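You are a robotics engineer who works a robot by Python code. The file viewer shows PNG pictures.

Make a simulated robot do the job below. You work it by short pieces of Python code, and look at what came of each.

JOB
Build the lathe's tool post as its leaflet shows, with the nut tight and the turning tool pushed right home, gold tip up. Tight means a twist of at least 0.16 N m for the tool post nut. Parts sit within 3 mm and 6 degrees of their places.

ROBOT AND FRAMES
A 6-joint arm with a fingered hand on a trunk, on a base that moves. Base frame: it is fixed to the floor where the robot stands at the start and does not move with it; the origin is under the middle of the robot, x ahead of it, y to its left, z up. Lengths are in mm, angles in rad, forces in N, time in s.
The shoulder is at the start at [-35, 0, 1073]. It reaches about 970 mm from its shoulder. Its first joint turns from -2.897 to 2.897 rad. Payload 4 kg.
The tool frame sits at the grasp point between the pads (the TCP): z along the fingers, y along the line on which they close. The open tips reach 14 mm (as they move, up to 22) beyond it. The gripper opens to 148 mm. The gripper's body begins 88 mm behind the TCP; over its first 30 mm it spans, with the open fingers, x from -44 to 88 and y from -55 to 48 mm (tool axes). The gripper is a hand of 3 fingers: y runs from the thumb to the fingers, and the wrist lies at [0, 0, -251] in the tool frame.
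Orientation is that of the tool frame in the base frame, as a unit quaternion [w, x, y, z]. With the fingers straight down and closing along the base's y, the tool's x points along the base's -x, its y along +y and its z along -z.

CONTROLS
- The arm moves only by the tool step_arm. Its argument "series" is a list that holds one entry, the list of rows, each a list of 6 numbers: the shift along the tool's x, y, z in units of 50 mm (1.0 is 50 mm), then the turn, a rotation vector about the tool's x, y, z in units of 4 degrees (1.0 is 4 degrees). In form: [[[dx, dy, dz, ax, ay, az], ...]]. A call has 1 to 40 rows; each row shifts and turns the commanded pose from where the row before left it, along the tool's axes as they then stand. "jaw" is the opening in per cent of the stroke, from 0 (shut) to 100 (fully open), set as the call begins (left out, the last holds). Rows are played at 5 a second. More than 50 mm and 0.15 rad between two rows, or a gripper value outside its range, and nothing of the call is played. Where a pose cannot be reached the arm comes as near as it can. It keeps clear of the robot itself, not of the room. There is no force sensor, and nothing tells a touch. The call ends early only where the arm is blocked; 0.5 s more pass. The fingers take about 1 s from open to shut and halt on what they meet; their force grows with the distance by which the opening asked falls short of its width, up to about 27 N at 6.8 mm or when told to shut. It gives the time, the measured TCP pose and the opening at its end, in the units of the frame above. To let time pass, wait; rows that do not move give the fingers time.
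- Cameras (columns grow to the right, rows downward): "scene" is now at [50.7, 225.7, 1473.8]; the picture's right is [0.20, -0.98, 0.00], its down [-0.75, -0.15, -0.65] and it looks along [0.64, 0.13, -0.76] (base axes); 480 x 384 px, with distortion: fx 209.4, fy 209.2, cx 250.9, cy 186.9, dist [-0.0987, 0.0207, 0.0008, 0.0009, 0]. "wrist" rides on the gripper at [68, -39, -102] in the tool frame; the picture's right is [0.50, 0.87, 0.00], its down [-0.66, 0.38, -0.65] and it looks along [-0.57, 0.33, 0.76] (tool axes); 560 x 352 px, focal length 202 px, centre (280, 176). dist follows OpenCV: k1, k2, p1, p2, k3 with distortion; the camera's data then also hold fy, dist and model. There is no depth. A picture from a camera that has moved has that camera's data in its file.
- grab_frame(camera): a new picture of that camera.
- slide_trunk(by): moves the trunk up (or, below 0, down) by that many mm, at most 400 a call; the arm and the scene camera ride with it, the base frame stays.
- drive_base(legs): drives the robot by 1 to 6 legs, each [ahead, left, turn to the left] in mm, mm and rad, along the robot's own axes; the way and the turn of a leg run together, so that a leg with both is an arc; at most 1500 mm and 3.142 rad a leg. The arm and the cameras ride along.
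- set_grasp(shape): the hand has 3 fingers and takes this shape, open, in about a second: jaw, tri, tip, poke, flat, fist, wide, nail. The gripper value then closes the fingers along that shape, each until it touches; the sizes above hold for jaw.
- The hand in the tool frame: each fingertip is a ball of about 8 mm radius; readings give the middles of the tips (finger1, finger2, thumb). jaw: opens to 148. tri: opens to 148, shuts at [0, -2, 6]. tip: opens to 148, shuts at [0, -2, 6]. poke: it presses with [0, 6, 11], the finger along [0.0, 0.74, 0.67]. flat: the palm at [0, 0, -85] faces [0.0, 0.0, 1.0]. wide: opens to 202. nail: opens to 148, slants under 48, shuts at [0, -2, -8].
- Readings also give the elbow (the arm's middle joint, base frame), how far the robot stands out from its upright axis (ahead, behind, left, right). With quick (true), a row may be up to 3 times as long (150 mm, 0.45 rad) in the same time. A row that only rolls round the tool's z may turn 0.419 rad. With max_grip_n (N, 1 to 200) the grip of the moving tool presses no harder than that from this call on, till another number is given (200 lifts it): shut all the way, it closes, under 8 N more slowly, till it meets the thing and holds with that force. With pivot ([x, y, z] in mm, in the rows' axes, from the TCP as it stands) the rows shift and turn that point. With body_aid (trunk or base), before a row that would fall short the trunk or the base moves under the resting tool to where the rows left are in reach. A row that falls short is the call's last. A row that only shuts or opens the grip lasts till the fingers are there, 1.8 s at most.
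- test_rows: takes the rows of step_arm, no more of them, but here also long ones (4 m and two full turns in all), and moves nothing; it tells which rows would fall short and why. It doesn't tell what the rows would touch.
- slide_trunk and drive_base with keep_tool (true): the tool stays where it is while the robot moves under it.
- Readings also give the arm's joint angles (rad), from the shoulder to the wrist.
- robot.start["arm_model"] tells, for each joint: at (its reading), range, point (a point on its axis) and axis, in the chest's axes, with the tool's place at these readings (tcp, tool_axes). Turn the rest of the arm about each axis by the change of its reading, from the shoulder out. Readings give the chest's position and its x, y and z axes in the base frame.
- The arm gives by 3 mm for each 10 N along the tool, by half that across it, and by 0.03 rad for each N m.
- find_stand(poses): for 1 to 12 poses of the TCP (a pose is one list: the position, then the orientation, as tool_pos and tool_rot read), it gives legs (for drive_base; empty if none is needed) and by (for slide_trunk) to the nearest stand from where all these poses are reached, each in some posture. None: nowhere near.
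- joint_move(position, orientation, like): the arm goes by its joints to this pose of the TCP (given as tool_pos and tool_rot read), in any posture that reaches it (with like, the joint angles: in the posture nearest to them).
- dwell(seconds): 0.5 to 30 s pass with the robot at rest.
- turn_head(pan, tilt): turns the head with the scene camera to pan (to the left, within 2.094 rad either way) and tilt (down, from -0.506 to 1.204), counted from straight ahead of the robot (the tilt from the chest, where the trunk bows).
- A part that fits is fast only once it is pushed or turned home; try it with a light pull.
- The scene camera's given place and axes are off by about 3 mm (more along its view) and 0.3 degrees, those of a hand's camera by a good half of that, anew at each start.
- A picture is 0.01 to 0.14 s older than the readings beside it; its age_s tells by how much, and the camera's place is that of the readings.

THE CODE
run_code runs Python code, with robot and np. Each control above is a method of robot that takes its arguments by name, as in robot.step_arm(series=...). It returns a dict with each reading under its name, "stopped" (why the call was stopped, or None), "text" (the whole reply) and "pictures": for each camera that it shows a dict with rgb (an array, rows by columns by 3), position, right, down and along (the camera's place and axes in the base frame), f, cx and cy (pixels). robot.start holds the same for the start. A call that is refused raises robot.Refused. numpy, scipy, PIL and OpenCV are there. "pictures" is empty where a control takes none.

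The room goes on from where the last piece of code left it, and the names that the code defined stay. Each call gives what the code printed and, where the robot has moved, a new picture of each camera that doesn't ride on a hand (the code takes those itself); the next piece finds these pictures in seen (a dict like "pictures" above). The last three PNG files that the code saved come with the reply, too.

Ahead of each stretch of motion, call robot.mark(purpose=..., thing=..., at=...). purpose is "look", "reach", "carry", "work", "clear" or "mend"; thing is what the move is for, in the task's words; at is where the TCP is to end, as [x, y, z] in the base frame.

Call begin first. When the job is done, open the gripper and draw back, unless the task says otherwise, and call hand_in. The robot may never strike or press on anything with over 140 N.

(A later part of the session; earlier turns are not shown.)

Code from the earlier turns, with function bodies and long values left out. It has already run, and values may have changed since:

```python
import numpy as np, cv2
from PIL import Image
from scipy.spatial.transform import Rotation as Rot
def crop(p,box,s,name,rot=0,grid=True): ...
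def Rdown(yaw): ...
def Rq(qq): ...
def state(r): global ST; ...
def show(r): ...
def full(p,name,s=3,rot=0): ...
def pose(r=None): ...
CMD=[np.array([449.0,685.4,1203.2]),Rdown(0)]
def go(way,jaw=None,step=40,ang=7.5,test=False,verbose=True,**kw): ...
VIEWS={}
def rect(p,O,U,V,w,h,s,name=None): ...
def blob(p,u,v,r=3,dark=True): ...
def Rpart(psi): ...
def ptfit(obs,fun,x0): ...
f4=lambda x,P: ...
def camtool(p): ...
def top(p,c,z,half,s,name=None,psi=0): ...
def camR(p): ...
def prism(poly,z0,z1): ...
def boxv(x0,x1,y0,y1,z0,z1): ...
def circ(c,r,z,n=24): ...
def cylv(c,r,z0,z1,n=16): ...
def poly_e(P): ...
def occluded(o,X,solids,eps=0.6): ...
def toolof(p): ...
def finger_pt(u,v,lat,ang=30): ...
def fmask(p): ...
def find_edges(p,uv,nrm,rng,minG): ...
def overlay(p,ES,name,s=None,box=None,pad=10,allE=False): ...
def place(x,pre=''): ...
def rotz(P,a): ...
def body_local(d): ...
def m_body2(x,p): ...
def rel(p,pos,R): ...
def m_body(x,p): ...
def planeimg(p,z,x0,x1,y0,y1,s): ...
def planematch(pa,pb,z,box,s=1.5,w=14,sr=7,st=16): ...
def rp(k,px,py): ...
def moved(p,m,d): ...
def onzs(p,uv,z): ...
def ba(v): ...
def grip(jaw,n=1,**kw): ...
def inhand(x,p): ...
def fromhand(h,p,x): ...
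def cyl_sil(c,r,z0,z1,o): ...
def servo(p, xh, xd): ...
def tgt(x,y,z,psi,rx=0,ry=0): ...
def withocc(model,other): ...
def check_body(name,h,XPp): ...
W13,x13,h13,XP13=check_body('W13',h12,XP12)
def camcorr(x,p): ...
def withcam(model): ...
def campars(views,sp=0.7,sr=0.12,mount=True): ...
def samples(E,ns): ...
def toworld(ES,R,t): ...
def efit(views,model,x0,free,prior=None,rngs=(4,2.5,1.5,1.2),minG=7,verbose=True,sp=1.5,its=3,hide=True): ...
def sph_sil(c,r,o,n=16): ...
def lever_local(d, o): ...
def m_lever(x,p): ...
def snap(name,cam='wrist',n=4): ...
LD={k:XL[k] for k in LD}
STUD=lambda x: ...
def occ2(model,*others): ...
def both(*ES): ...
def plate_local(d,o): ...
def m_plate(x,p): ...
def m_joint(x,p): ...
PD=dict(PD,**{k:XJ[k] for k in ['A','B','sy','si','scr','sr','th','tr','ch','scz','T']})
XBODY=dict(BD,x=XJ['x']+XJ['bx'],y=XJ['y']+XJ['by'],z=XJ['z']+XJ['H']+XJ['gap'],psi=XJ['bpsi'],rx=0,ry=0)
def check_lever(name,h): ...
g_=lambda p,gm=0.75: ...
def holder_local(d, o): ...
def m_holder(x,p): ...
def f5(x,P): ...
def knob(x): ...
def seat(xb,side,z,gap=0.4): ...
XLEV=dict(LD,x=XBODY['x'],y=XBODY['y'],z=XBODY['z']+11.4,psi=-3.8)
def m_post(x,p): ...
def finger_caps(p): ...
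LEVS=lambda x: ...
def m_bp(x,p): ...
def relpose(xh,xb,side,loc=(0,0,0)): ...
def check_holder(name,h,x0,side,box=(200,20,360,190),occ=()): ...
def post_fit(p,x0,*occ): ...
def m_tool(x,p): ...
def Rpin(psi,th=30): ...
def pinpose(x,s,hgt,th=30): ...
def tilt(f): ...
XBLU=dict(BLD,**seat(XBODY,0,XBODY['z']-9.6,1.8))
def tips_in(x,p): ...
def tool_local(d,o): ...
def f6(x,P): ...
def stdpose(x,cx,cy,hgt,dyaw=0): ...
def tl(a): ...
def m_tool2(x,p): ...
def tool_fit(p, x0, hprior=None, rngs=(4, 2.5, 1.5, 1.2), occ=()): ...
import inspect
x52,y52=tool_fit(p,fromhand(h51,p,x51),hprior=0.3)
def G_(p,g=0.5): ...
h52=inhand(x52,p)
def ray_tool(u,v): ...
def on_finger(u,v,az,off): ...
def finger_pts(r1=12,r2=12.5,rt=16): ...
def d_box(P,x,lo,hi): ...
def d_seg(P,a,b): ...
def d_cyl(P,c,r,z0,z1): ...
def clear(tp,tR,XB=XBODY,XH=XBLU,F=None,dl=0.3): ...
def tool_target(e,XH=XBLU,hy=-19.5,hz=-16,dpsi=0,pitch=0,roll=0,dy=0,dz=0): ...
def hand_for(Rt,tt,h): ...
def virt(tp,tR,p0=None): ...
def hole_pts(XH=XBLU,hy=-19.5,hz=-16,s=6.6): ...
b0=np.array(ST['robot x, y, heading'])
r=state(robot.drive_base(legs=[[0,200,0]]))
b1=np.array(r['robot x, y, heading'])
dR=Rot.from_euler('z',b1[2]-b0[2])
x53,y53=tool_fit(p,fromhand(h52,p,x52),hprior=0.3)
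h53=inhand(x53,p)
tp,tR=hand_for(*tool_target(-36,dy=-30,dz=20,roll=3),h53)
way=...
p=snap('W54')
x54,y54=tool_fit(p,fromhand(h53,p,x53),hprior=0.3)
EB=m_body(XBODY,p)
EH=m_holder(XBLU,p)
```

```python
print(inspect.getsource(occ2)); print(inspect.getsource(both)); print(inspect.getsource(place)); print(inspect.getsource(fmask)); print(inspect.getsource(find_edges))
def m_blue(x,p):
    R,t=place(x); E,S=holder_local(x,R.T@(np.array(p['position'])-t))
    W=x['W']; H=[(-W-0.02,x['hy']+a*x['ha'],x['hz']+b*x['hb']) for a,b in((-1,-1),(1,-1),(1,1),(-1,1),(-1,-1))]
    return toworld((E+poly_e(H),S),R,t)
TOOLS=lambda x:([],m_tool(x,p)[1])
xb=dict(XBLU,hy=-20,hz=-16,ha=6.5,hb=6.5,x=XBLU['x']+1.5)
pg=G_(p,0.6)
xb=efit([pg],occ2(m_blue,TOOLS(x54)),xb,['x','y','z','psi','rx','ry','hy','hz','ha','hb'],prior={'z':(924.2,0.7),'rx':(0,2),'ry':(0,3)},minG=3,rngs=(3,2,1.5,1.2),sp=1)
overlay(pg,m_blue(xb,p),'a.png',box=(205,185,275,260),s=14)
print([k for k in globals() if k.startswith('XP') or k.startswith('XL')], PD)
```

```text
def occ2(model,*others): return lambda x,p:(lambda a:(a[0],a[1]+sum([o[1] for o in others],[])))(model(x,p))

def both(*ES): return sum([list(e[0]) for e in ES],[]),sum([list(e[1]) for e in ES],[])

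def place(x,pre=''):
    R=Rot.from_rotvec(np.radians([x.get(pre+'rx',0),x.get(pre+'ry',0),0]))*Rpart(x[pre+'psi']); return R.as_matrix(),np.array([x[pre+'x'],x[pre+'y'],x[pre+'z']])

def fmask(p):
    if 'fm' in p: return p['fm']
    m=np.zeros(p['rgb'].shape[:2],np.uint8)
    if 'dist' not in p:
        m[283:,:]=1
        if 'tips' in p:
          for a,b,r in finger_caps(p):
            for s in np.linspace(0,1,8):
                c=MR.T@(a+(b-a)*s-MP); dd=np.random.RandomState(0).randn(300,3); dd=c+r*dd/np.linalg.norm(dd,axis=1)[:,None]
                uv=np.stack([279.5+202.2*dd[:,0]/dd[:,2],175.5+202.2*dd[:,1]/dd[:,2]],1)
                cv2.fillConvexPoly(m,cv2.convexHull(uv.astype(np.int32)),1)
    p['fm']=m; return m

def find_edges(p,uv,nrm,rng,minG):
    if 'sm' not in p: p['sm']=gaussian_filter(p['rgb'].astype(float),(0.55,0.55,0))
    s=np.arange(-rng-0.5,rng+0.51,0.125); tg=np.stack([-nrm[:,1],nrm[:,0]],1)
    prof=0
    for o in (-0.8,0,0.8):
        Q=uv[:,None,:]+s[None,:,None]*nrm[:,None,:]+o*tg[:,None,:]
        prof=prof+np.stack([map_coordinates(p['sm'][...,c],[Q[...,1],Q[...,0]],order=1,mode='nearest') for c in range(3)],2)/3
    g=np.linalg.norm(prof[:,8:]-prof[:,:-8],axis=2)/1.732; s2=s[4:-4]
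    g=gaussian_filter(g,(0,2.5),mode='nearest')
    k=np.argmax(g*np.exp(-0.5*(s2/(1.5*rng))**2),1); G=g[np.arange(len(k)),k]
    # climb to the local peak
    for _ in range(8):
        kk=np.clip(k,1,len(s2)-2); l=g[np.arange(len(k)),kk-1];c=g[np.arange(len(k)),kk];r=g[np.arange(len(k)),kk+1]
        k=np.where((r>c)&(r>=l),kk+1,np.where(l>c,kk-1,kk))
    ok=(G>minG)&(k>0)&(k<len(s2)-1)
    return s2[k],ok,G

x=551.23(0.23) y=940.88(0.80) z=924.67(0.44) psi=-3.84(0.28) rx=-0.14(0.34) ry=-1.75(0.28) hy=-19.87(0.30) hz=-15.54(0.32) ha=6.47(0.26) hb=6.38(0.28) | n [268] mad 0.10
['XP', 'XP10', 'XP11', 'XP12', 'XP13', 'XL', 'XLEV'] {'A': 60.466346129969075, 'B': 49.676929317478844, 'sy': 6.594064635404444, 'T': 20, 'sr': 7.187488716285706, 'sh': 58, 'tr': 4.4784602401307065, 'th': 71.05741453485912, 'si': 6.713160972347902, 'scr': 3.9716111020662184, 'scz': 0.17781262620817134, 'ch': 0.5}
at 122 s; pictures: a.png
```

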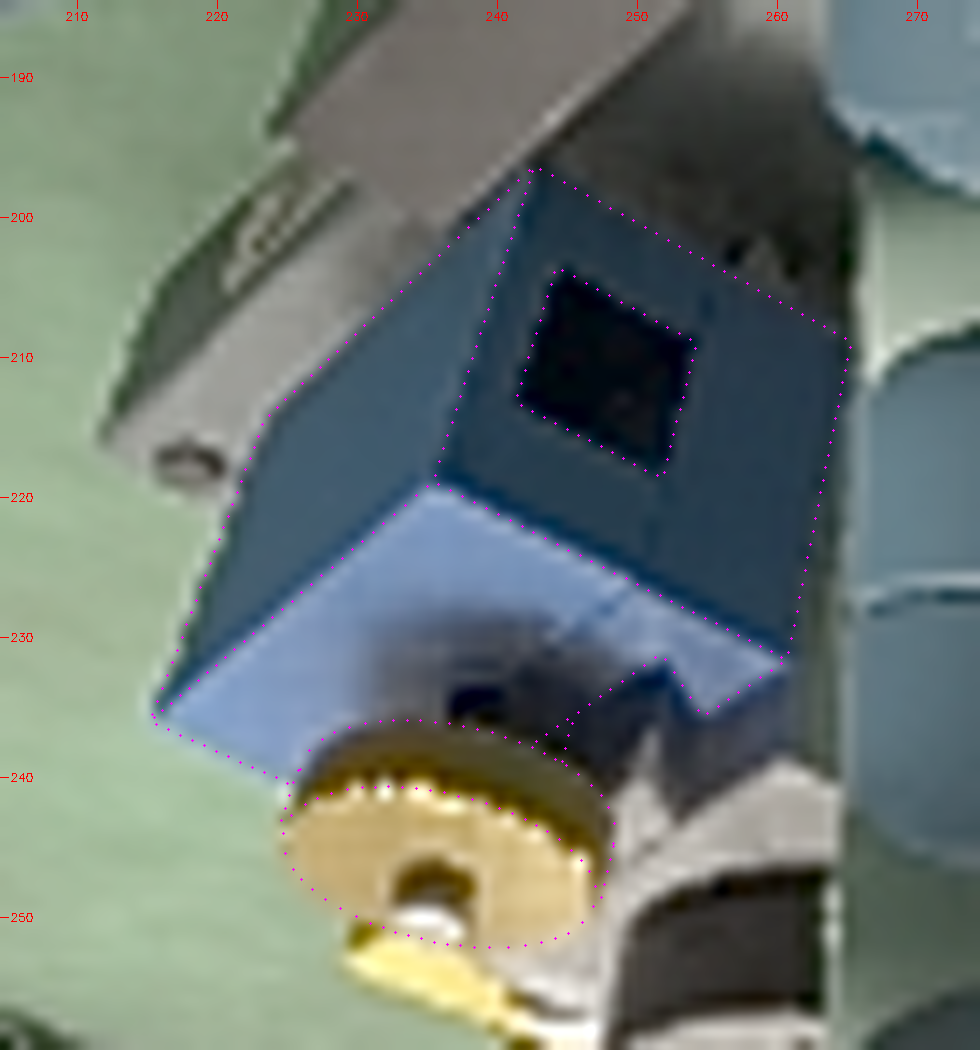

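```python
XP_=dict(XP13) ; print(XP_, XLEV)
def m_all(x,p):
    xl=dict(LD,x=x['x'],y=x['y'],z=x['z']+11.4,psi=x['psi']+x['dl'])
    Rb,tb=place(x); c=Rb@np.array([0,-PD['sy'],0])+tb
    return both(m_body(x,p),m_lever(xl,p))
xB=efit([pg],occ2(m_all,TOOLS(x54),m_blue(xb,p)),dict(XBODY,dl=0.3),['x','y','z','psi','dl'],prior={'z':(933.8,0.5),'psi':(-4.1,0.5)},minG=4,rngs=(3,2,1.5,1.2),sp=1)
xp=efit([pg],occ2(m_plate,TOOLS(x54),m_blue(xb,p),m_all(xB,p)),XP_,['x','y','z','psi'],prior={'z':(XP_['z'],1)},minG=4,rngs=(3,2,1.5,1.2),sp=1)
overlay(pg,both(m_all(xB,p),m_blue(xb,p),m_plate(xp,p),m_tool(x54,p)),'a.png',box=(200,125,340,280),s=7)
XB2=xB; XH2=xb
```

```text
{'A': 61.5, 'B': 51.11438426020491, 'sy': 6.482153325297231, 'T': 20, 'sr': 6.950177727871183, 'sh': 58, 'tr': 4.355072996896105, 'th': 73.49617625116672, 'si': 7.38835949575814, 'scr': 3.996098773481638, 'scz': 0.8, 'x': 574.980806465718, 'y': 939.0885870981814, 'z': 879.8541337341661, 'psi': -4.8080741539444505} {'Rr': 20.036107733777655, 'Tr': 11.68375846997238, 'hs': 11.353855253622097, 'L': 65.50098479023603, 'bz': 8.843457970597445, 'br': 7.276020599941343, 'rz': -3.8654002099345877, 'rr': 3.7, 'x': 574.6561501142894, 'y': 939.0611813877989, 'z': 945.2244523559607, 'psi': -3.8}
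x=576.50(0.35) y=937.80(0.64) z=933.43(0.36) psi=-4.04(0.46) dl=-0.38(0.55) | n [95] mad 0.18
Traceback (most recent call last):
  File "code32", line 14, in efit
    E,S=model(x,p); E=np.asarray(E,float); uvE=proj(p,E.reshape(-1,3)).reshape(-1,2,2)
        ~~~~~^^^^^
  File "code39", line 9, in <lambda>
    def occ2(model,*others): return lambda x,p:(lambda a:(a[0],a[1]+sum([o[1] for o in others],[])))(model(x,p))
                                                                                                     ~~~~~^^^^^
  File "code40", line 17, in m_plate
    return toworld(plate_local(dict(x,facing=fc),o),R,t)
                   ~~~~~~~~~~~^^^^^^^^^^^^^^^^^^^^^
  File "code40", line 3, in plate_local
    A,B,sy,T,ch=d['A'],d['B'],d['sy'],d['T'],d['ch']; y0,y1=-B-sy,B-sy
                                             ~^^^^^^
KeyError: 'ch'
at 122 s; pictures: none, as the robot has not moved
```

```python
XP_=dict(PD,x=xB['x'],y=xB['y'],z=883.8,psi=-4.3)
xp=efit([pg],occ2(m_plate,TOOLS(x54),m_blue(xb,p),m_all(xB,p)),XP_,['x','y','z','psi'],prior={'z':(XP_['z'],1)},minG=4,rngs=(3,2,1.5,1.2),sp=1)
overlay(pg,both(m_all(xB,p),m_blue(xb,p),m_plate(xp,p),m_tool(x54,p)),'a.png',box=(200,125,340,280),s=7)
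XB2=xB; XH2=xb
for nm in ('W52','W53','W54'):
    v=VIEWS[nm]; xx={'W52':x52,'W53':x53,'W54':x54}[nm]; hh=inhand(xx,v); print(nm,np.degrees((Rot.from_matrix(np.diag([-1,1,-1.]).T@hh[0])).as_euler('zyx')),hh[1])
```

```text
x=575.65(0.57) y=940.58(0.76) z=883.57(0.57) psi=-5.09(0.29) | n [56] mad 0.29
W52 [-8.54  4.76  6.34] [-56.6  -12.97  16.26]
W53 [-8.43  5.06  5.82] [-56.47 -12.96  16.36]
W54 [-8.52  5.54  3.29] [-56.65 -13.18  16.44]
at 122 s; pictures: a.png
```

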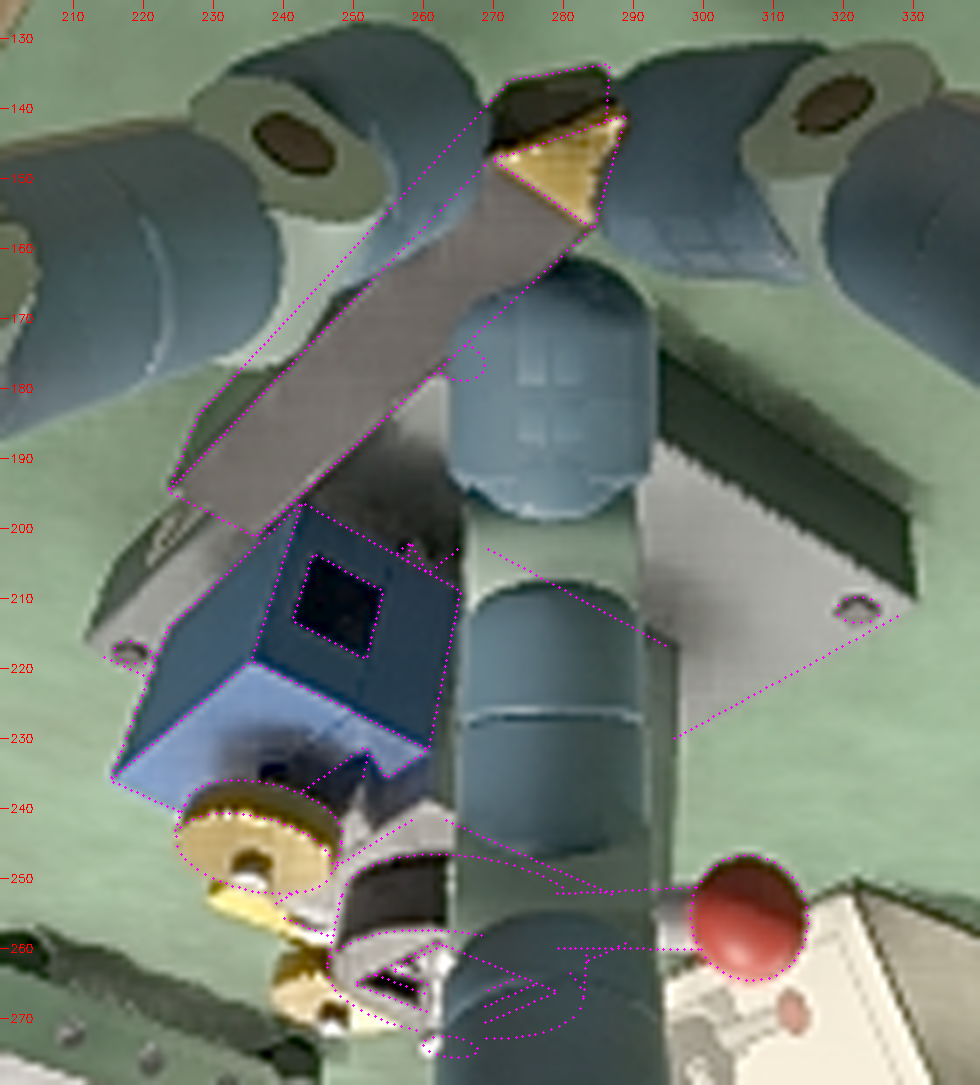

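```python
h54=inhand(x54,p)
def tt_(e,**k): return tool_target(e,XH=XH2,hy=XH2['hy'],hz=XH2['hz'],**k)
def cl_(e,h=None,**k):
    tp,tR=hand_for(*tt_(e,**k),h or h54); c=clear(tp,tR,XB2,XH2,dl=XB2['dl']); return tp,{k:c[k] for k in('rod','ball','ring','body','blue')}
for k in [{},dict(roll=2),dict(dpsi=3),dict(dpsi=8),dict(pitch=-5),dict(pitch=-10),dict(pitch=5),dict(pitch=10),dict(roll=2,dpsi=2,pitch=-2)]:
    print(k)
    for e in (-4,0,5,12,20,25): print('   ',e,*cl_(e,**k))
R_,t_=tt_(0,pitch=-10); print(R_[:,0])
```

```text
{}
    -4 [ 542.74 1028.46  918.78] {'rod': 0.5, 'ball': -1.5, 'ring': 31.1, 'body': 29.7, 'blue': 31.7}
    0 [ 542.47 1024.47  918.78] {'rod': 0.8, 'ball': 0.7, 'ring': 27.4, 'body': 25.9, 'blue': 27.9}
    5 [ 542.14 1019.48  918.78] {'rod': 1.2, 'ball': 4.2, 'ring': 22.9, 'body': 21.1, 'blue': 23.1}
    12 [ 541.67 1012.49  918.79] {'rod': 1.7, 'ball': 9.8, 'ring': 16.6, 'body': 14.4, 'blue': 16.4}
    20 [ 541.13 1004.51  918.79] {'rod': 2.3, 'ball': 16.8, 'ring': 9.6, 'body': 6.8, 'blue': 8.8}
    25 [540.8  999.52 918.79] {'rod': 2.7, 'ball': 21.3, 'ring': 5.3, 'body': 2.0, 'blue': 4.2}
{'roll': 2}
    -4 [ 542.38 1028.48  918.95] {'rod': 2.4, 'ball': 0.1, 'ring': 31.8, 'body': 30.0, 'blue': 31.8}
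    0 [ 542.11 1024.49  918.95] {'rod': 2.7, 'ball': 2.1, 'ring': 28.2, 'body': 26.2, 'blue': 28.0}
    5 [ 541.78 1019.5   918.95] {'rod': 3.0, 'ball': 5.3, 'ring': 23.6, 'body': 21.4, 'blue': 23.2}
    12 [ 541.31 1012.52  918.96] {'rod': 3.5, 'ball': 10.6, 'ring': 17.4, 'body': 14.7, 'blue': 16.5}
    20 [ 540.77 1004.54  918.96] {'rod': 4.0, 'ball': 17.4, 'ring': 10.5, 'body': 7.1, 'blue': 8.9}
    25 [540.44 999.55 918.96] {'rod': 4.4, 'ball': 21.7, 'ring': 6.3, 'body': 2.3, 'blue': 4.3}
{'dpsi': 3}
    -4 [ 539.65 1028.86  918.69] {'rod': 1.8, 'ball': -1.0, 'ring': 33.0, 'body': 31.1, 'blue': 32.8}
    0 [ 539.38 1024.87  918.69] {'rod': 2.1, 'ball': 1.0, 'ring': 29.3, 'body': 27.3, 'blue': 28.9}
    5 [ 539.05 1019.88  918.69] {'rod': 2.5, 'ball': 4.1, 'ring': 24.8, 'body': 22.5, 'blue': 24.1}
    12 [ 538.58 1012.9   918.69] {'rod': 3.1, 'ball': 9.4, 'ring': 18.5, 'body': 15.8, 'blue': 17.3}
    20 [ 538.04 1004.92  918.69] {'rod': 3.8, 'ball': 16.1, 'ring': 11.5, 'body': 8.1, 'blue': 9.6}
    25 [537.7  999.93 918.7 ] {'rod': 4.2, 'ball': 20.5, 'ring': 7.3, 'body': 3.3, 'blue': 4.9}
{'dpsi': 8}
    -4 [ 534.46 1029.18  918.53] {'rod': 4.2, 'ball': 0.7, 'ring': 36.1, 'body': 33.3, 'blue': 34.5}
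    0 [ 534.19 1025.19  918.53] {'rod': 4.5, 'ball': 2.0, 'ring': 32.5, 'body': 29.4, 'blue': 30.6}
    5 [ 533.86 1020.2   918.53] {'rod': 4.9, 'ball': 4.5, 'ring': 27.9, 'body': 24.6, 'blue': 25.7}
    12 [ 533.39 1013.22  918.53] {'rod': 5.5, 'ball': 9.2, 'ring': 21.7, 'body': 17.8, 'blue': 18.9}
    20 [ 532.85 1005.24  918.54] {'rod': 6.2, 'ball': 15.4, 'ring': 14.8, 'body': 10.1, 'blue': 11.2}
    25 [ 532.52 1000.25  918.54] {'rod': 6.7, 'ball': 19.7, 'ring': 10.6, 'body': 5.3, 'blue': 6.4}
{'pitch': -5}
    -4 [ 542.94 1029.1   913.57] {'rod': -0.7, 'ball': -3.8, 'ring': 34.2, 'body': 31.8, 'blue': 33.1}
    0 [ 542.68 1025.11  913.57] {'rod': -0.4, 'ball': -2.0, 'ring': 30.4, 'body': 27.9, 'blue': 29.2}
    5 [ 542.34 1020.12  913.58] {'rod': -0.0, 'ball': 1.2, 'ring': 25.7, 'body': 23.0, 'blue': 24.3}
    12 [ 541.87 1013.14  913.58] {'rod': 0.5, 'ball': 6.7, 'ring': 19.2, 'body': 16.2, 'blue': 17.5}
    20 [ 541.33 1005.15  913.58] {'rod': 1.1, 'ball': 13.6, 'ring': 11.9, 'body': 8.4, 'blue': 9.8}
    25 [ 541.   1000.16  913.58] {'rod': 1.5, 'ball': 18.0, 'ring': 7.4, 'body': 3.5, 'blue': 5.0}
{'pitch': -10}
    -4 [ 543.12 1029.29  908.33] {'rod': -1.7, 'ball': -5.2, 'ring': 37.3, 'body': 34.0, 'blue': 34.5}
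    0 [ 542.85 1025.29  908.33] {'rod': -1.6, 'ball': -4.4, 'ring': 33.4, 'body': 30.0, 'blue': 30.5}
    5 [ 542.51 1020.31  908.33] {'rod': -1.3, 'ball': -2.1, 'ring': 28.6, 'body': 25.1, 'blue': 25.6}
    12 [ 542.04 1013.32  908.33] {'rod': -0.7, 'ball': 2.5, 'ring': 21.9, 'body': 18.1, 'blue': 18.8}
    20 [ 541.51 1005.34  908.33] {'rod': -0.1, 'ball': 8.7, 'ring': 14.3, 'body': 10.2, 'blue': 11.0}
    25 [ 541.17 1000.35  908.34] {'rod': 0.2, 'ball': 12.8, 'ring': 9.7, 'body': 5.2, 'blue': 6.2}
{'pitch': 5}
    -4 [ 542.51 1027.36  923.91] {'rod': 1.6, 'ball': 0.9, 'ring': 28.0, 'body': 27.6, 'blue': 30.3}
    0 [ 542.24 1023.37  923.92] {'rod': 1.9, 'ball': 3.5, 'ring': 24.5, 'body': 23.9, 'blue': 26.6}
    5 [ 541.91 1018.38  923.92] {'rod': 2.3, 'ball': 7.1, 'ring': 20.1, 'body': 19.2, 'blue': 21.9}
    12 [ 541.44 1011.4   923.92] {'rod': 2.9, 'ball': 12.7, 'ring': 14.1, 'body': 12.8, 'blue': 15.4}
    20 [ 540.9  1003.42  923.92] {'rod': 3.5, 'ball': 19.5, 'ring': 7.5, 'body': 5.4, 'blue': 8.2}
    25 [540.57 998.43 923.92] {'rod': 3.9, 'ball': 22.3, 'ring': 3.5, 'body': 0.7, 'blue': 4.1}
{'pitch': 10}
    -4 [ 542.25 1025.83  928.93] {'rod': 2.6, 'ball': 3.4, 'ring': 25.0, 'body': 25.5, 'blue': 29.0}
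    0 [ 541.99 1021.84  928.93] {'rod': 3.0, 'ball': 6.0, 'ring': 21.6, 'body': 21.9, 'blue': 25.4}
    5 [ 541.65 1016.85  928.93] {'rod': 3.3, 'ball': 9.7, 'ring': 17.5, 'body': 17.5, 'blue': 20.9}
    12 [ 541.18 1009.86  928.94] {'rod': 3.9, 'ball': 15.2, 'ring': 11.9, 'body': 11.3, 'blue': 14.6}
    20 [ 540.64 1001.88  928.94] {'rod': 4.6, 'ball': 21.7, 'ring': 5.7, 'body': 4.1, 'blue': 8.0}
    25 [540.31 996.89 928.94] {'rod': 4.9, 'ball': 19.0, 'ring': 2.0, 'body': -0.3, 'blue': 4.4}
{'roll': 2, 'dpsi': 2, 'pitch': -2}
    -4 [ 540.48 1029.08  916.74] {'rod': 2.8, 'ball': -0.3, 'ring': 34.3, 'body': 31.7, 'blue': 33.0}
    0 [ 540.21 1025.09  916.74] {'rod': 3.1, 'ball': 1.4, 'ring': 30.6, 'body': 27.9, 'blue': 29.2}
    5 [ 539.88 1020.1   916.74] {'rod': 3.4, 'ball': 4.2, 'ring': 26.0, 'body': 23.0, 'blue': 24.3}
    12 [ 539.41 1013.11  916.74] {'rod': 3.9, 'ball': 9.2, 'ring': 19.7, 'body': 16.3, 'blue': 17.5}
    20 [ 538.87 1005.13  916.75] {'rod': 4.5, 'ball': 15.8, 'ring': 12.6, 'body': 8.5, 'blue': 9.8}
    25 [ 538.54 1000.14  916.75] {'rod': 4.9, 'ball': 20.1, 'ring': 8.4, 'body': 3.7, 'blue': 5.0}
[-0.07 -0.98  0.17]
at 122 s; pictures: none, as the robot has not moved
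```

```python
K=dict(dpsi=7,pitch=2,roll=0.7)
for e,dy,dz in ((-22,-18,11),(-14,-10,6),(-9,-5,4),(-5,-2,3),(-2,-0.6,1.5),(0,0,0)): print(e,*cl_(e,dy=dy,dz=dz,**K))
w=[rel(p,*hand_for(*tt_(e,dy=dy,dz=dz,**K),h54))+(st,) for e,dy,dz,st in ((-16,-12,7,12),(-9,-5,4,5))]
robot.mark(purpose='carry',thing='turning tool',at=[540,1003,919])
go(w)
def look_ins(name,hp,xb0):
    p=snap(name); pg=G_(p,0.6)
    x,y=tool_fit(pg,fromhand(hp,p,x54),hprior=0.2)
    xb=efit([pg],occ2(m_blue,([],m_tool(x,p)[1])),xb0,['x','y','z','psi','rx','ry'],prior={'z':(xb0['z'],0.7),'y':(xb0['y'],1),'rx':(xb0['rx'],0.7),'ry':(xb0['ry'],0.7),'psi':(xb0['psi'],0.7)},minG=3,rngs=(3,2,1.5,1.2),sp=1)
    report(p,x,xb)
    overlay(pg,both(m_blue(xb,p),m_tool(x,p)),'a.png',box=(195,165,275,245),s=13)
    crop(pg,(195,165,275,245),13,'b.png'); crop(pg,(190,120,350,290),6,'c.png')
    return p,x,xb
def report(p,x,xb):
    Rh,th=place(xb); Rt,tt=place(x); c=np.array([-xb['W'],xb['hy'],xb['hz']])
    T=Rh.T@(tt-th)-c; o=Rh.T@(np.array(p['position'])-th)-c; d=(T-o)/(T-o)[0]
    print('tail e,y,z',T,'ray',d,'ray hits',T-d*T[0],'dpsi,pitch,roll',Rot.from_matrix(Rh.T@Rt).as_euler('zyx',degrees=True))
    hh=inhand(x,p); print('in hand',np.degrees((Rot.from_matrix(np.diag([-1,1,-1.]).T@hh[0])).as_euler('zyx')),hh[1])
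p,x55,xb55=look_ins('W55',h54,XH2)
```

```text
-22 [ 518.19 1047.97  931.04] {'rod': 27.2, 'ball': 23.6, 'ring': 59.9, 'body': 54.5, 'blue': 54.0}
-14 [ 525.78 1039.44  926.29] {'rod': 16.3, 'ball': 12.7, 'ring': 48.4, 'body': 43.9, 'blue': 44.9}
-9 [ 530.49 1034.11  924.45] {'rod': 10.6, 'ball': 7.0, 'ring': 41.8, 'body': 38.1, 'blue': 39.5}
-5 [ 533.25 1029.92  923.54] {'rod': 7.7, 'ball': 4.3, 'ring': 37.0, 'body': 33.9, 'blue': 35.4}
-2 [ 534.49 1026.83  922.08] {'rod': 6.1, 'ball': 3.4, 'ring': 33.4, 'body': 30.6, 'blue': 32.1}
0 [ 535.   1024.79  920.6 ] {'rod': 5.2, 'ball': 3.3, 'ring': 30.9, 'body': 28.3, 'blue': 29.8}
t 123.9 pos [ 528.2 1035.2  925. ] err [-4.1   0.74 -1.43] rot err deg [-0.11, -0.09, -0.38] w 14.8 j [-0.934, 0.524, 0.0, 1.593, -0.229, 0.998, 0.867]
gx=524.58(0.13) gy=1033.22(0.18) gz=915.39(0.20) psi=2.78(0.19) pitch=1.41(0.23) roll=2.54(0.75) | n [105] mad 0.22
x=550.22(0.26) y=941.25(0.44) z=925.59(0.33) psi=-3.91(0.39) rx=0.10(0.36) ry=-1.63(0.32) | n [200] mad 0.07
tail e,y,z [-9.91 -5.59  4.53] ray [ 1.    0.45 -0.89] ray hits [ 0.   -1.12 -4.25] dpsi,pitch,roll [6.7  1.49 0.75]
in hand [-8.52  5.74  3.23] [-56.65 -13.26  16.64]
at 124 s; pictures: scene, a.png, b.png, c.png
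```

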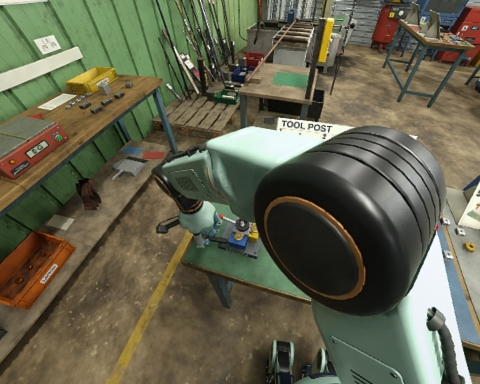

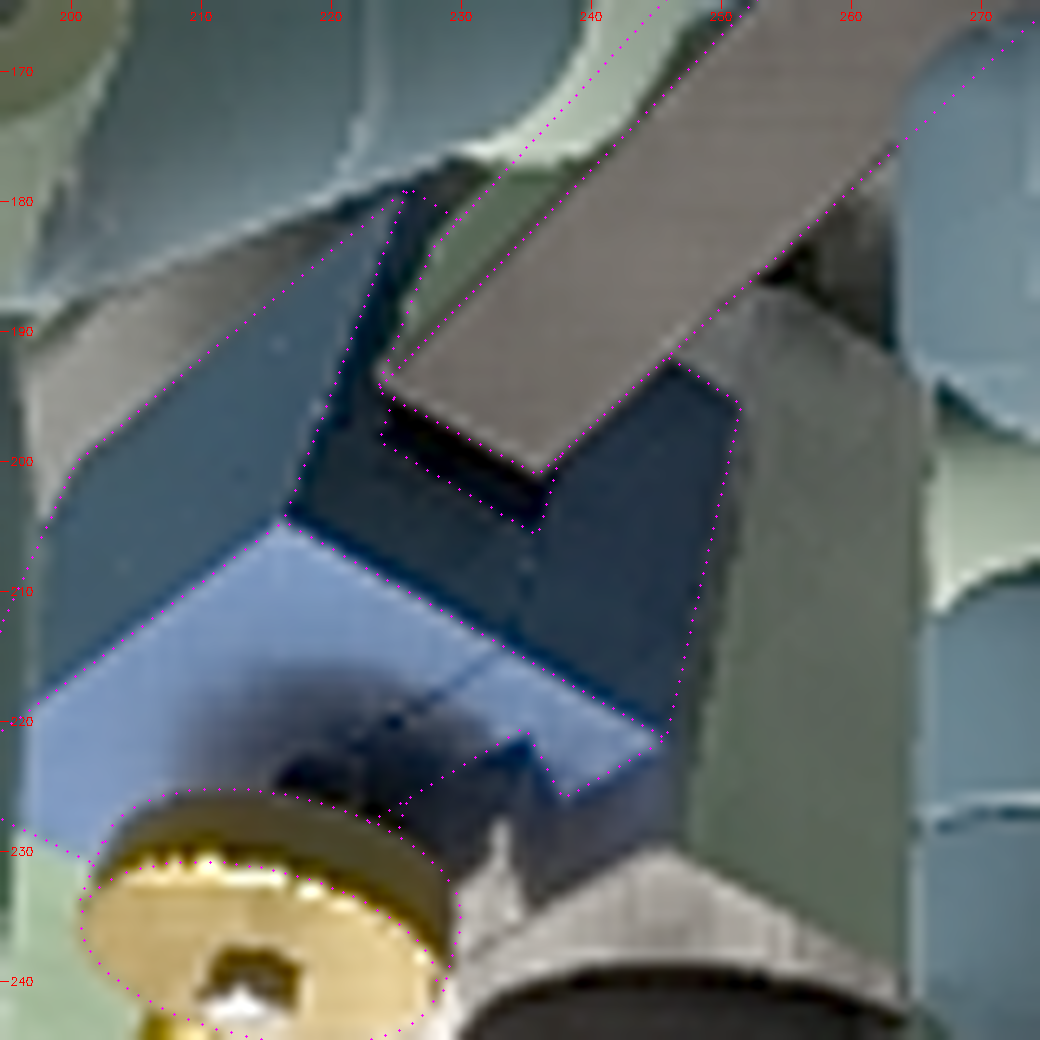

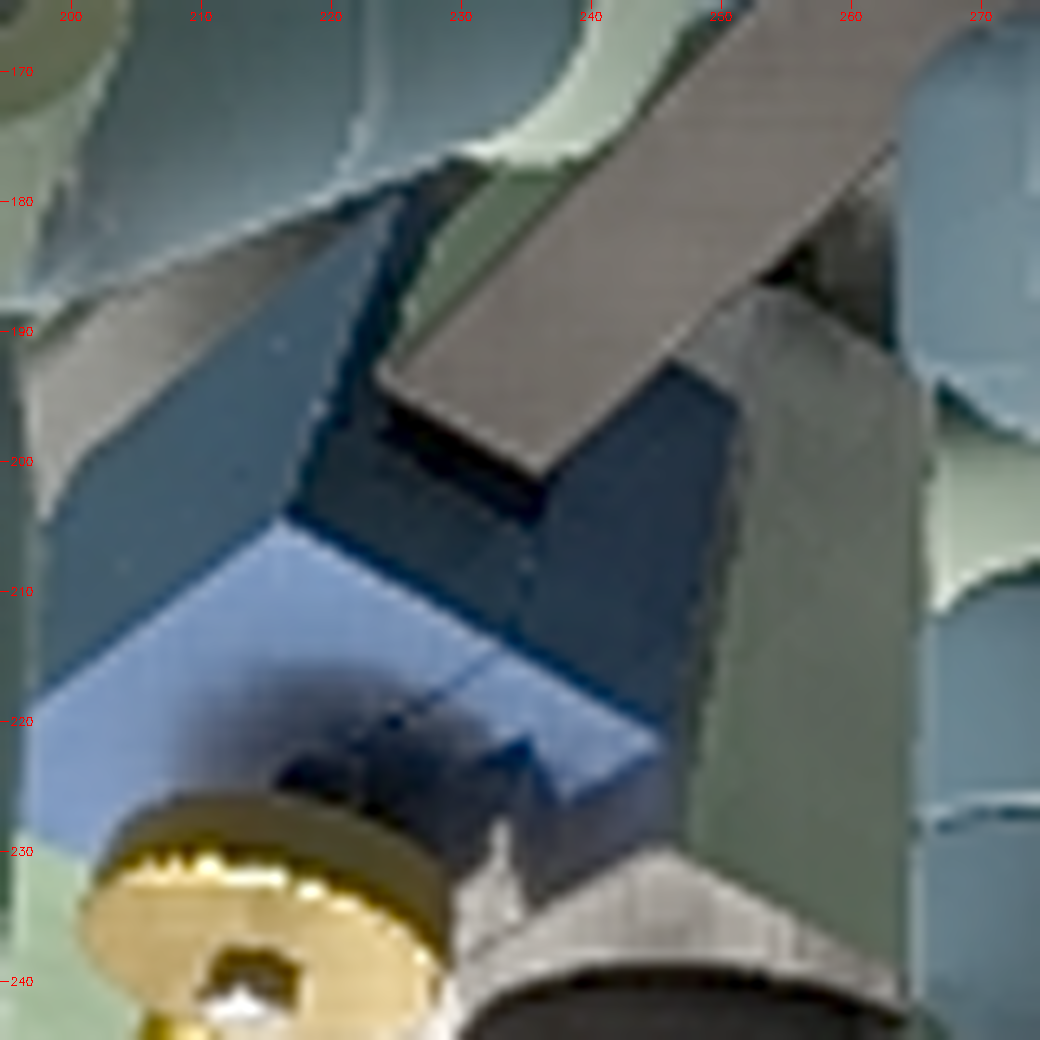

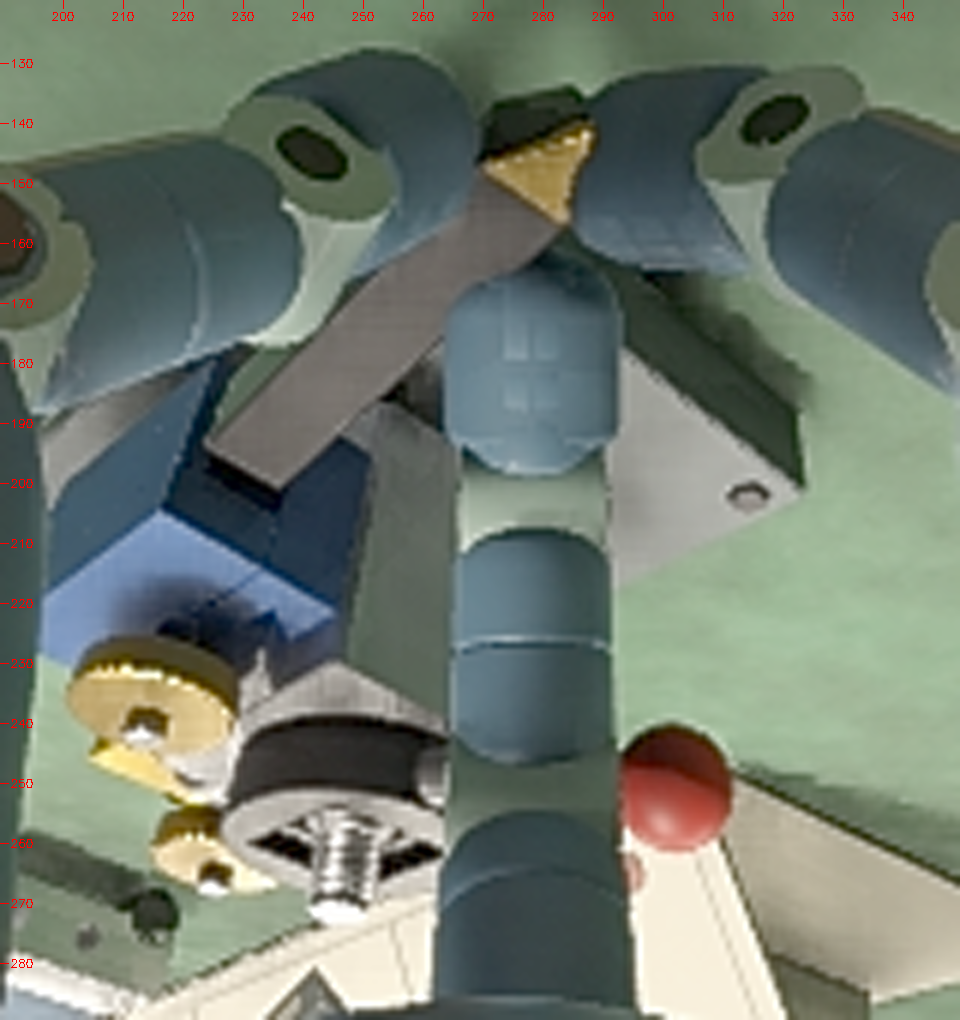

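```python
ims=[]
for nm in ('W52','W53','W54','W55'):
    v=G_(VIEWS[nm],0.6); xx=fromhand(inhand(x55,p),v,x55)
    overlay(v,m_tool(xx,v),'t.png',box=(216,168,256,208),s=13); ims.append(np.array(Image.open('t.png')))
Image.fromarray(np.vstack([np.hstack(ims[:2]),np.hstack(ims[2:])])).save('a.png')
ims=[]
for nm in ('W52','W53','W54','W55'):
    v=G_(VIEWS[nm],0.6); xx=fromhand(inhand(x55,p),v,x55)
    overlay(v,m_tool(xx,v),'t.png',box=(258,127,298,167),s=13); ims.append(np.array(Image.open('t.png')))
Image.fromarray(np.vstack([np.hstack(ims[:2]),np.hstack(ims[2:])])).save('b.png')
import os; os.remove('t.png')
```

```text
at 124 s; pictures: a.png, b.png
```

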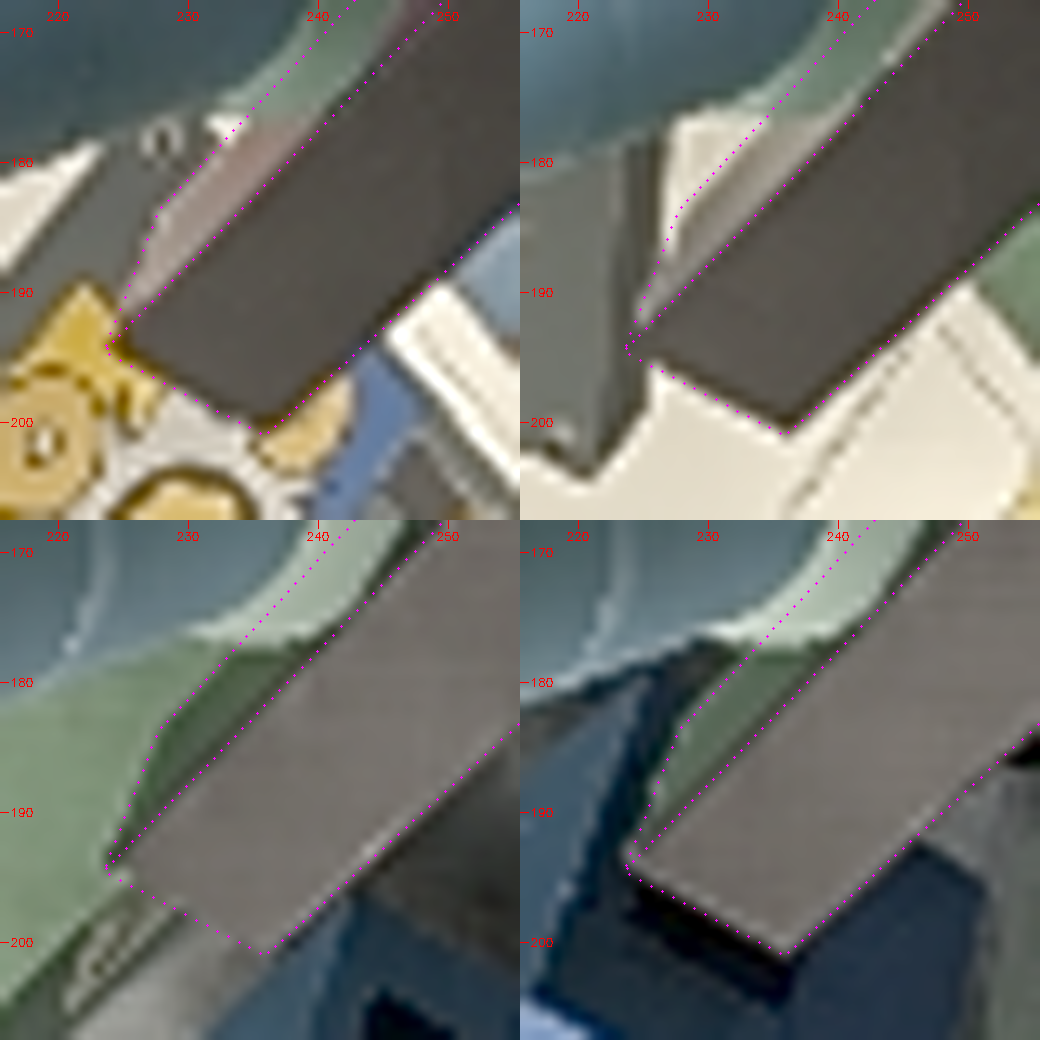

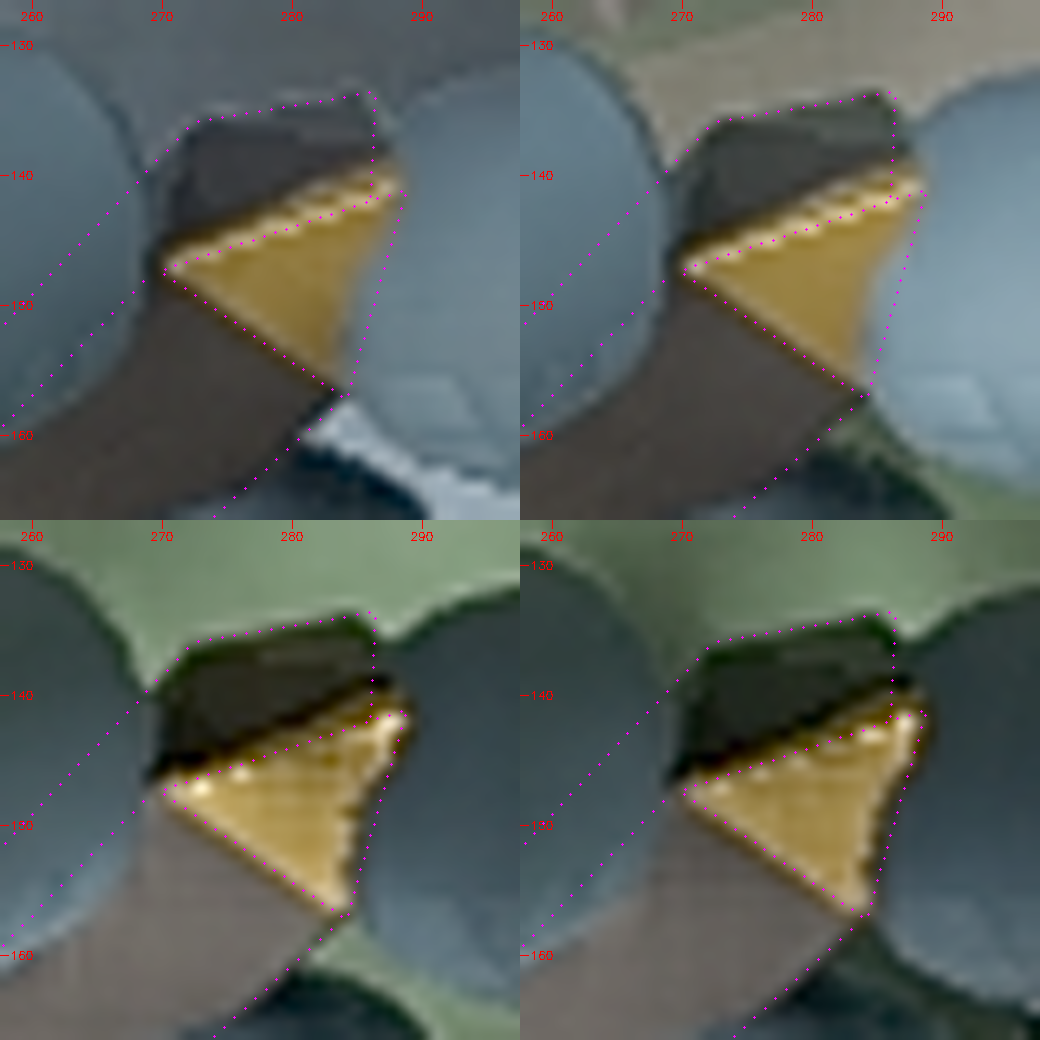

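```python
def rebase(xb):
    global XH2,XB2
    d={k:xb[k]-XH2[k] for k in 'xyz'}; XB2=dict(XB2,**{k:XB2[k]+d[k] for k in 'xyz'}); XH2=xb
rebase(xb55); h55=inhand(x55,p)
K=dict(dpsi=2.5,pitch=0.3,roll=0.9)
for e,dy,dz in ((-3,-1.4,2.6),(0,0,0),(3,0,0)): print(e,*cl_(e,h=h55,dy=dy,dz=dz,**K))
go([rel(p,*hand_for(*tt_(-3,dy=-1.5,dz=2.6,**K),h55))+(3,)])
p,x56,xb56=look_ins('W56',h55,XH2)
```

```text
-3 [ 537.59 1028.33  922.92] {'rod': 4.8, 'ball': 2.0, 'ring': 33.3, 'body': 30.8, 'blue': 32.3}
0 [ 538.85 1025.25  920.35] {'rod': 2.8, 'ball': 1.6, 'ring': 29.3, 'body': 27.2, 'blue': 28.8}
3 [ 538.65 1022.26  920.33] {'rod': 3.0, 'ball': 3.4, 'ring': 26.6, 'body': 24.4, 'blue': 26.0}
t 125.1 pos [ 536.5 1028.4  921.7] err [-3.85  1.22 -1.85] rot err deg [0.1, -0.33, 0.06] w 14.8 j [-0.916, 0.536, 0.0, 1.58, -0.234, 1.012, 0.922]
gx=532.41(0.14) gy=1026.32(0.19) gz=912.49(0.20) psi=-0.98(0.18) pitch=0.77(0.23) roll=2.94(0.76) | n [105] mad 0.17
x=549.58(0.23) y=940.94(0.45) z=925.83(0.32) psi=-3.89(0.41) rx=0.19(0.38) ry=-1.72(0.33) | n [178] mad 0.13
tail e,y,z [-3.56 -0.53  1.89] ray [ 1.    0.37 -0.83] ray hits [ 0.    0.78 -1.07] dpsi,pitch,roll [2.91 0.61 1.2 ]
in hand [-8.43  5.91  3.47] [-56.62 -13.12  16.83]
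at 125 s; pictures: scene, a.png, b.png, c.png
```

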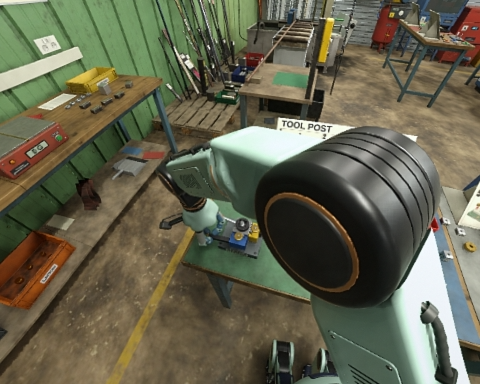

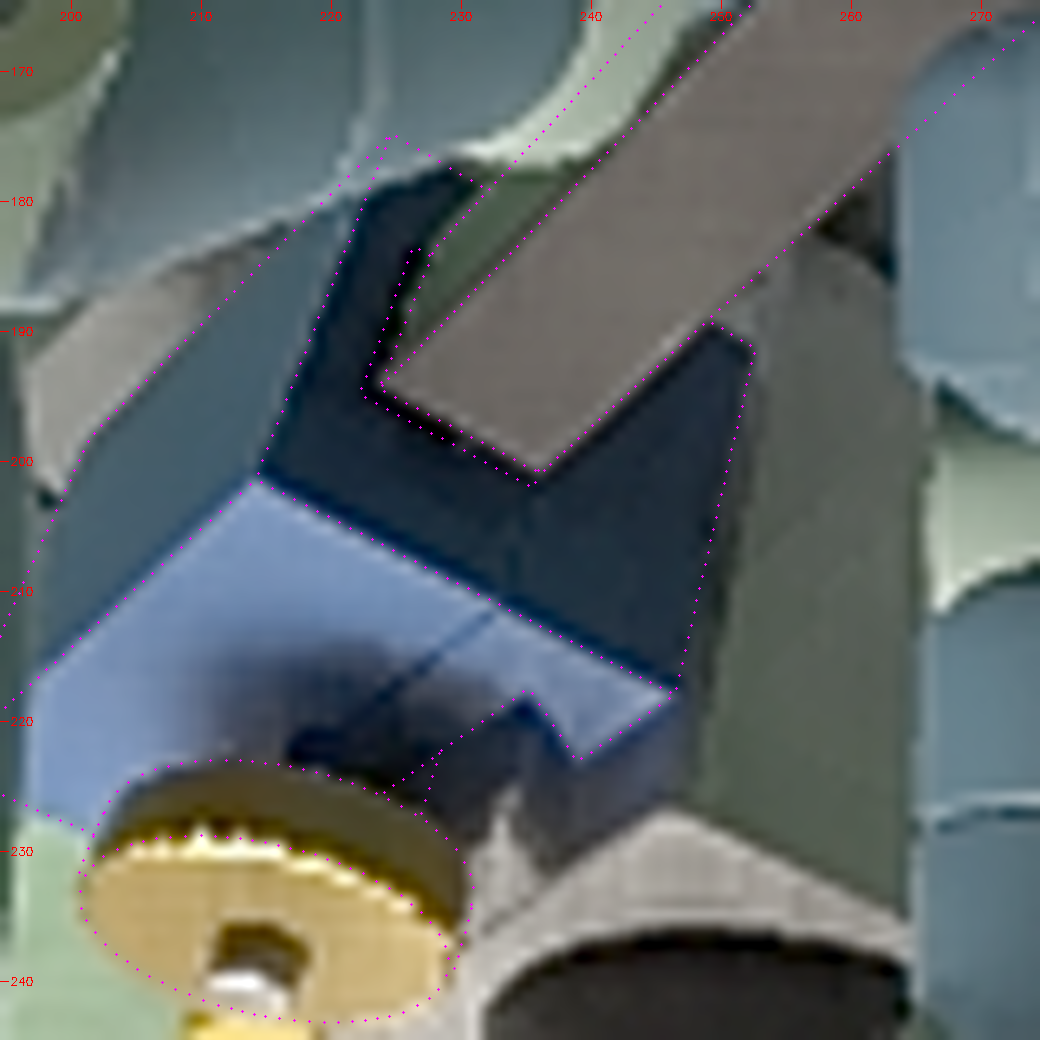

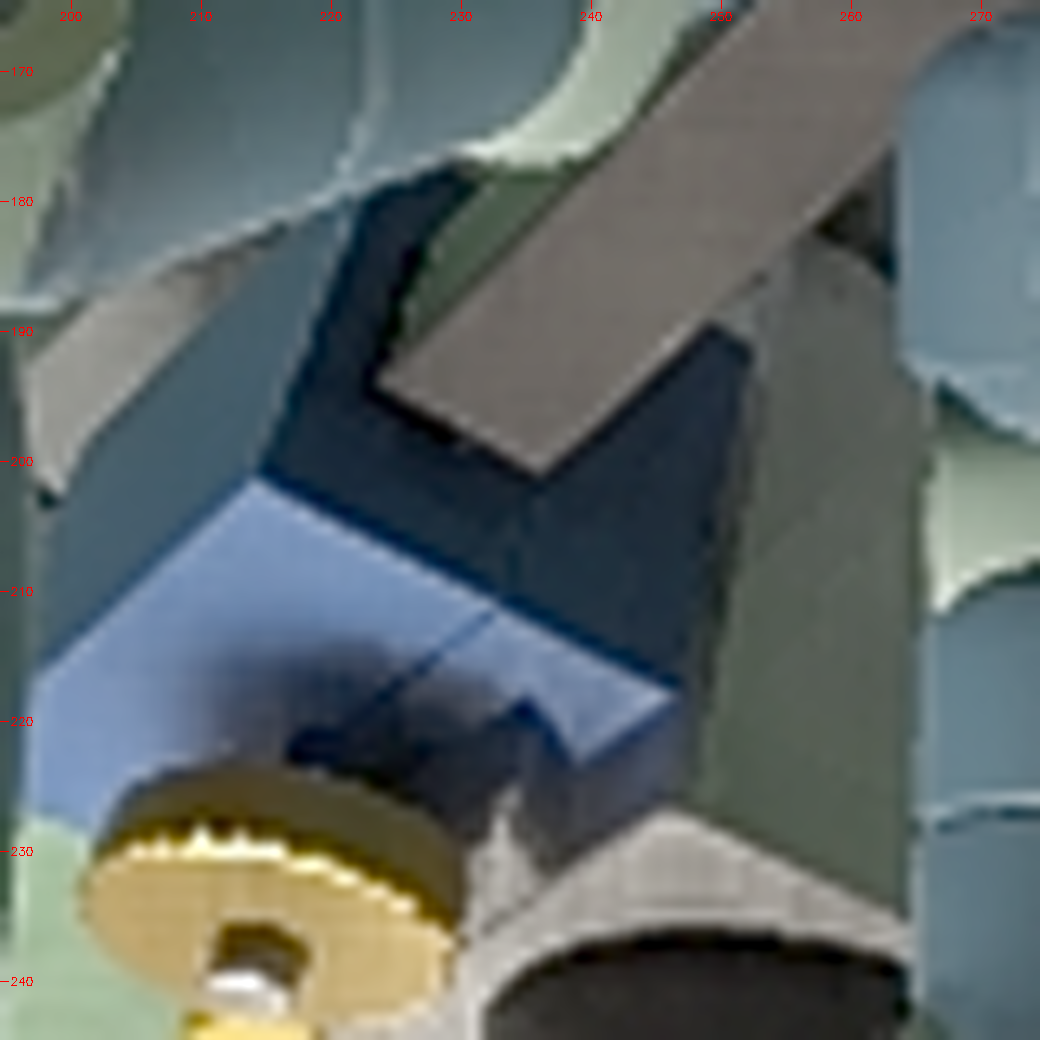

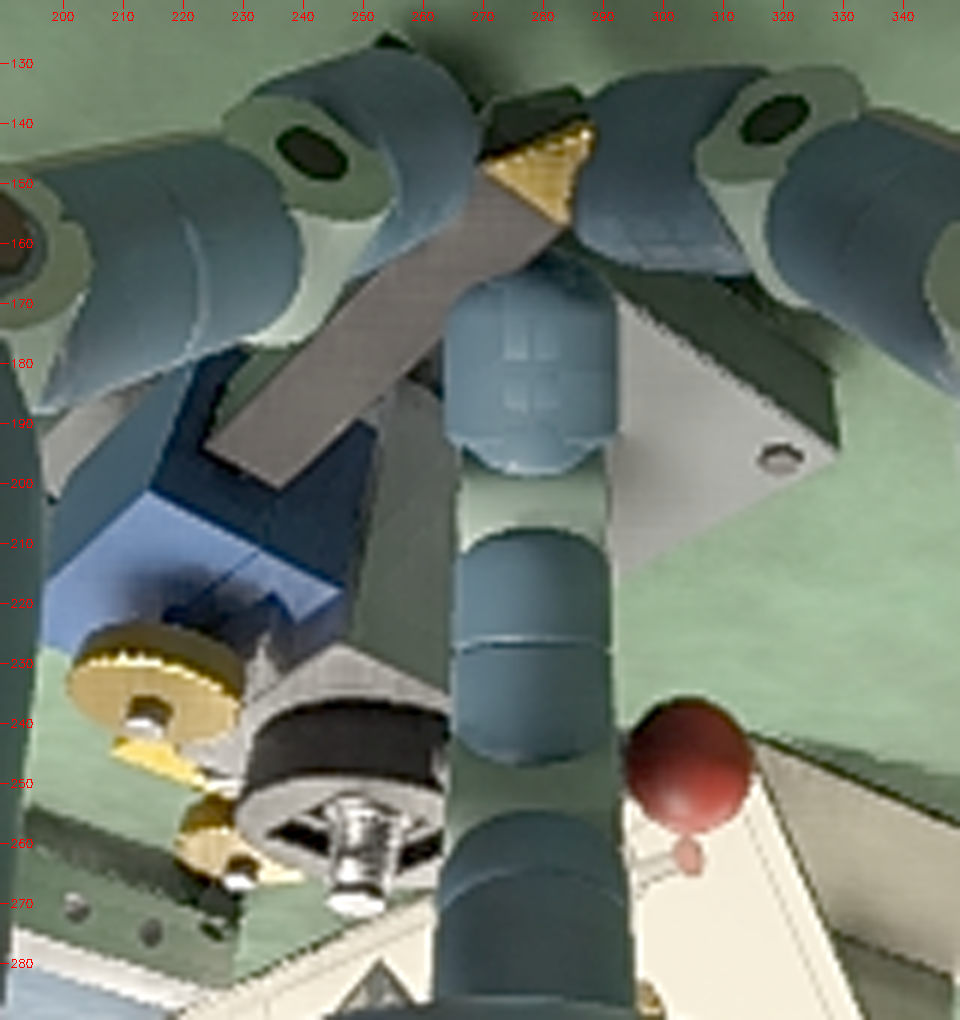

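```python
rebase(xb56); h56=inhand(x56,p)
def mv(de,dy,dz,st=3,xb=None):
    Rh,_=place(xb or XH2); return (CMD[0]+Rh@np.array([de,dy,dz]),CMD[1],st)
go([mv(2.6,0.17,-1.05)])
p,x57,xb57=look_ins('W57',h55,XH2)
```

```text
t 125.7 pos [ 537.7 1025.9  920.8] err [-2.68  1.32 -1.69] rot err deg [0.09, -0.17, 0.05] w 14.8 j [-0.913, 0.532, 0.0, 1.588, -0.234, 1.004, 0.918]
gx=533.42(0.14) gy=1023.78(0.19) gz=909.74(0.20) psi=-0.80(0.19) pitch=0.89(0.24) roll=3.00(0.78) | n [103] mad 0.19
x=550.06(0.22) y=941.52(0.42) z=925.14(0.29) psi=-4.03(0.39) rx=0.01(0.34) ry=-1.75(0.33) | n [197] mad 0.17
tail e,y,z [-0.48  0.26 -0.21] ray [ 1.    0.37 -0.84] ray hits [ 0.    0.44 -0.62] dpsi,pitch,roll [3.22 0.93 1.19]
in hand [-8.34  6.06  3.7 ] [-56.62 -12.99  17.01]
at 126 s; pictures: scene, a.png, b.png, c.png
```

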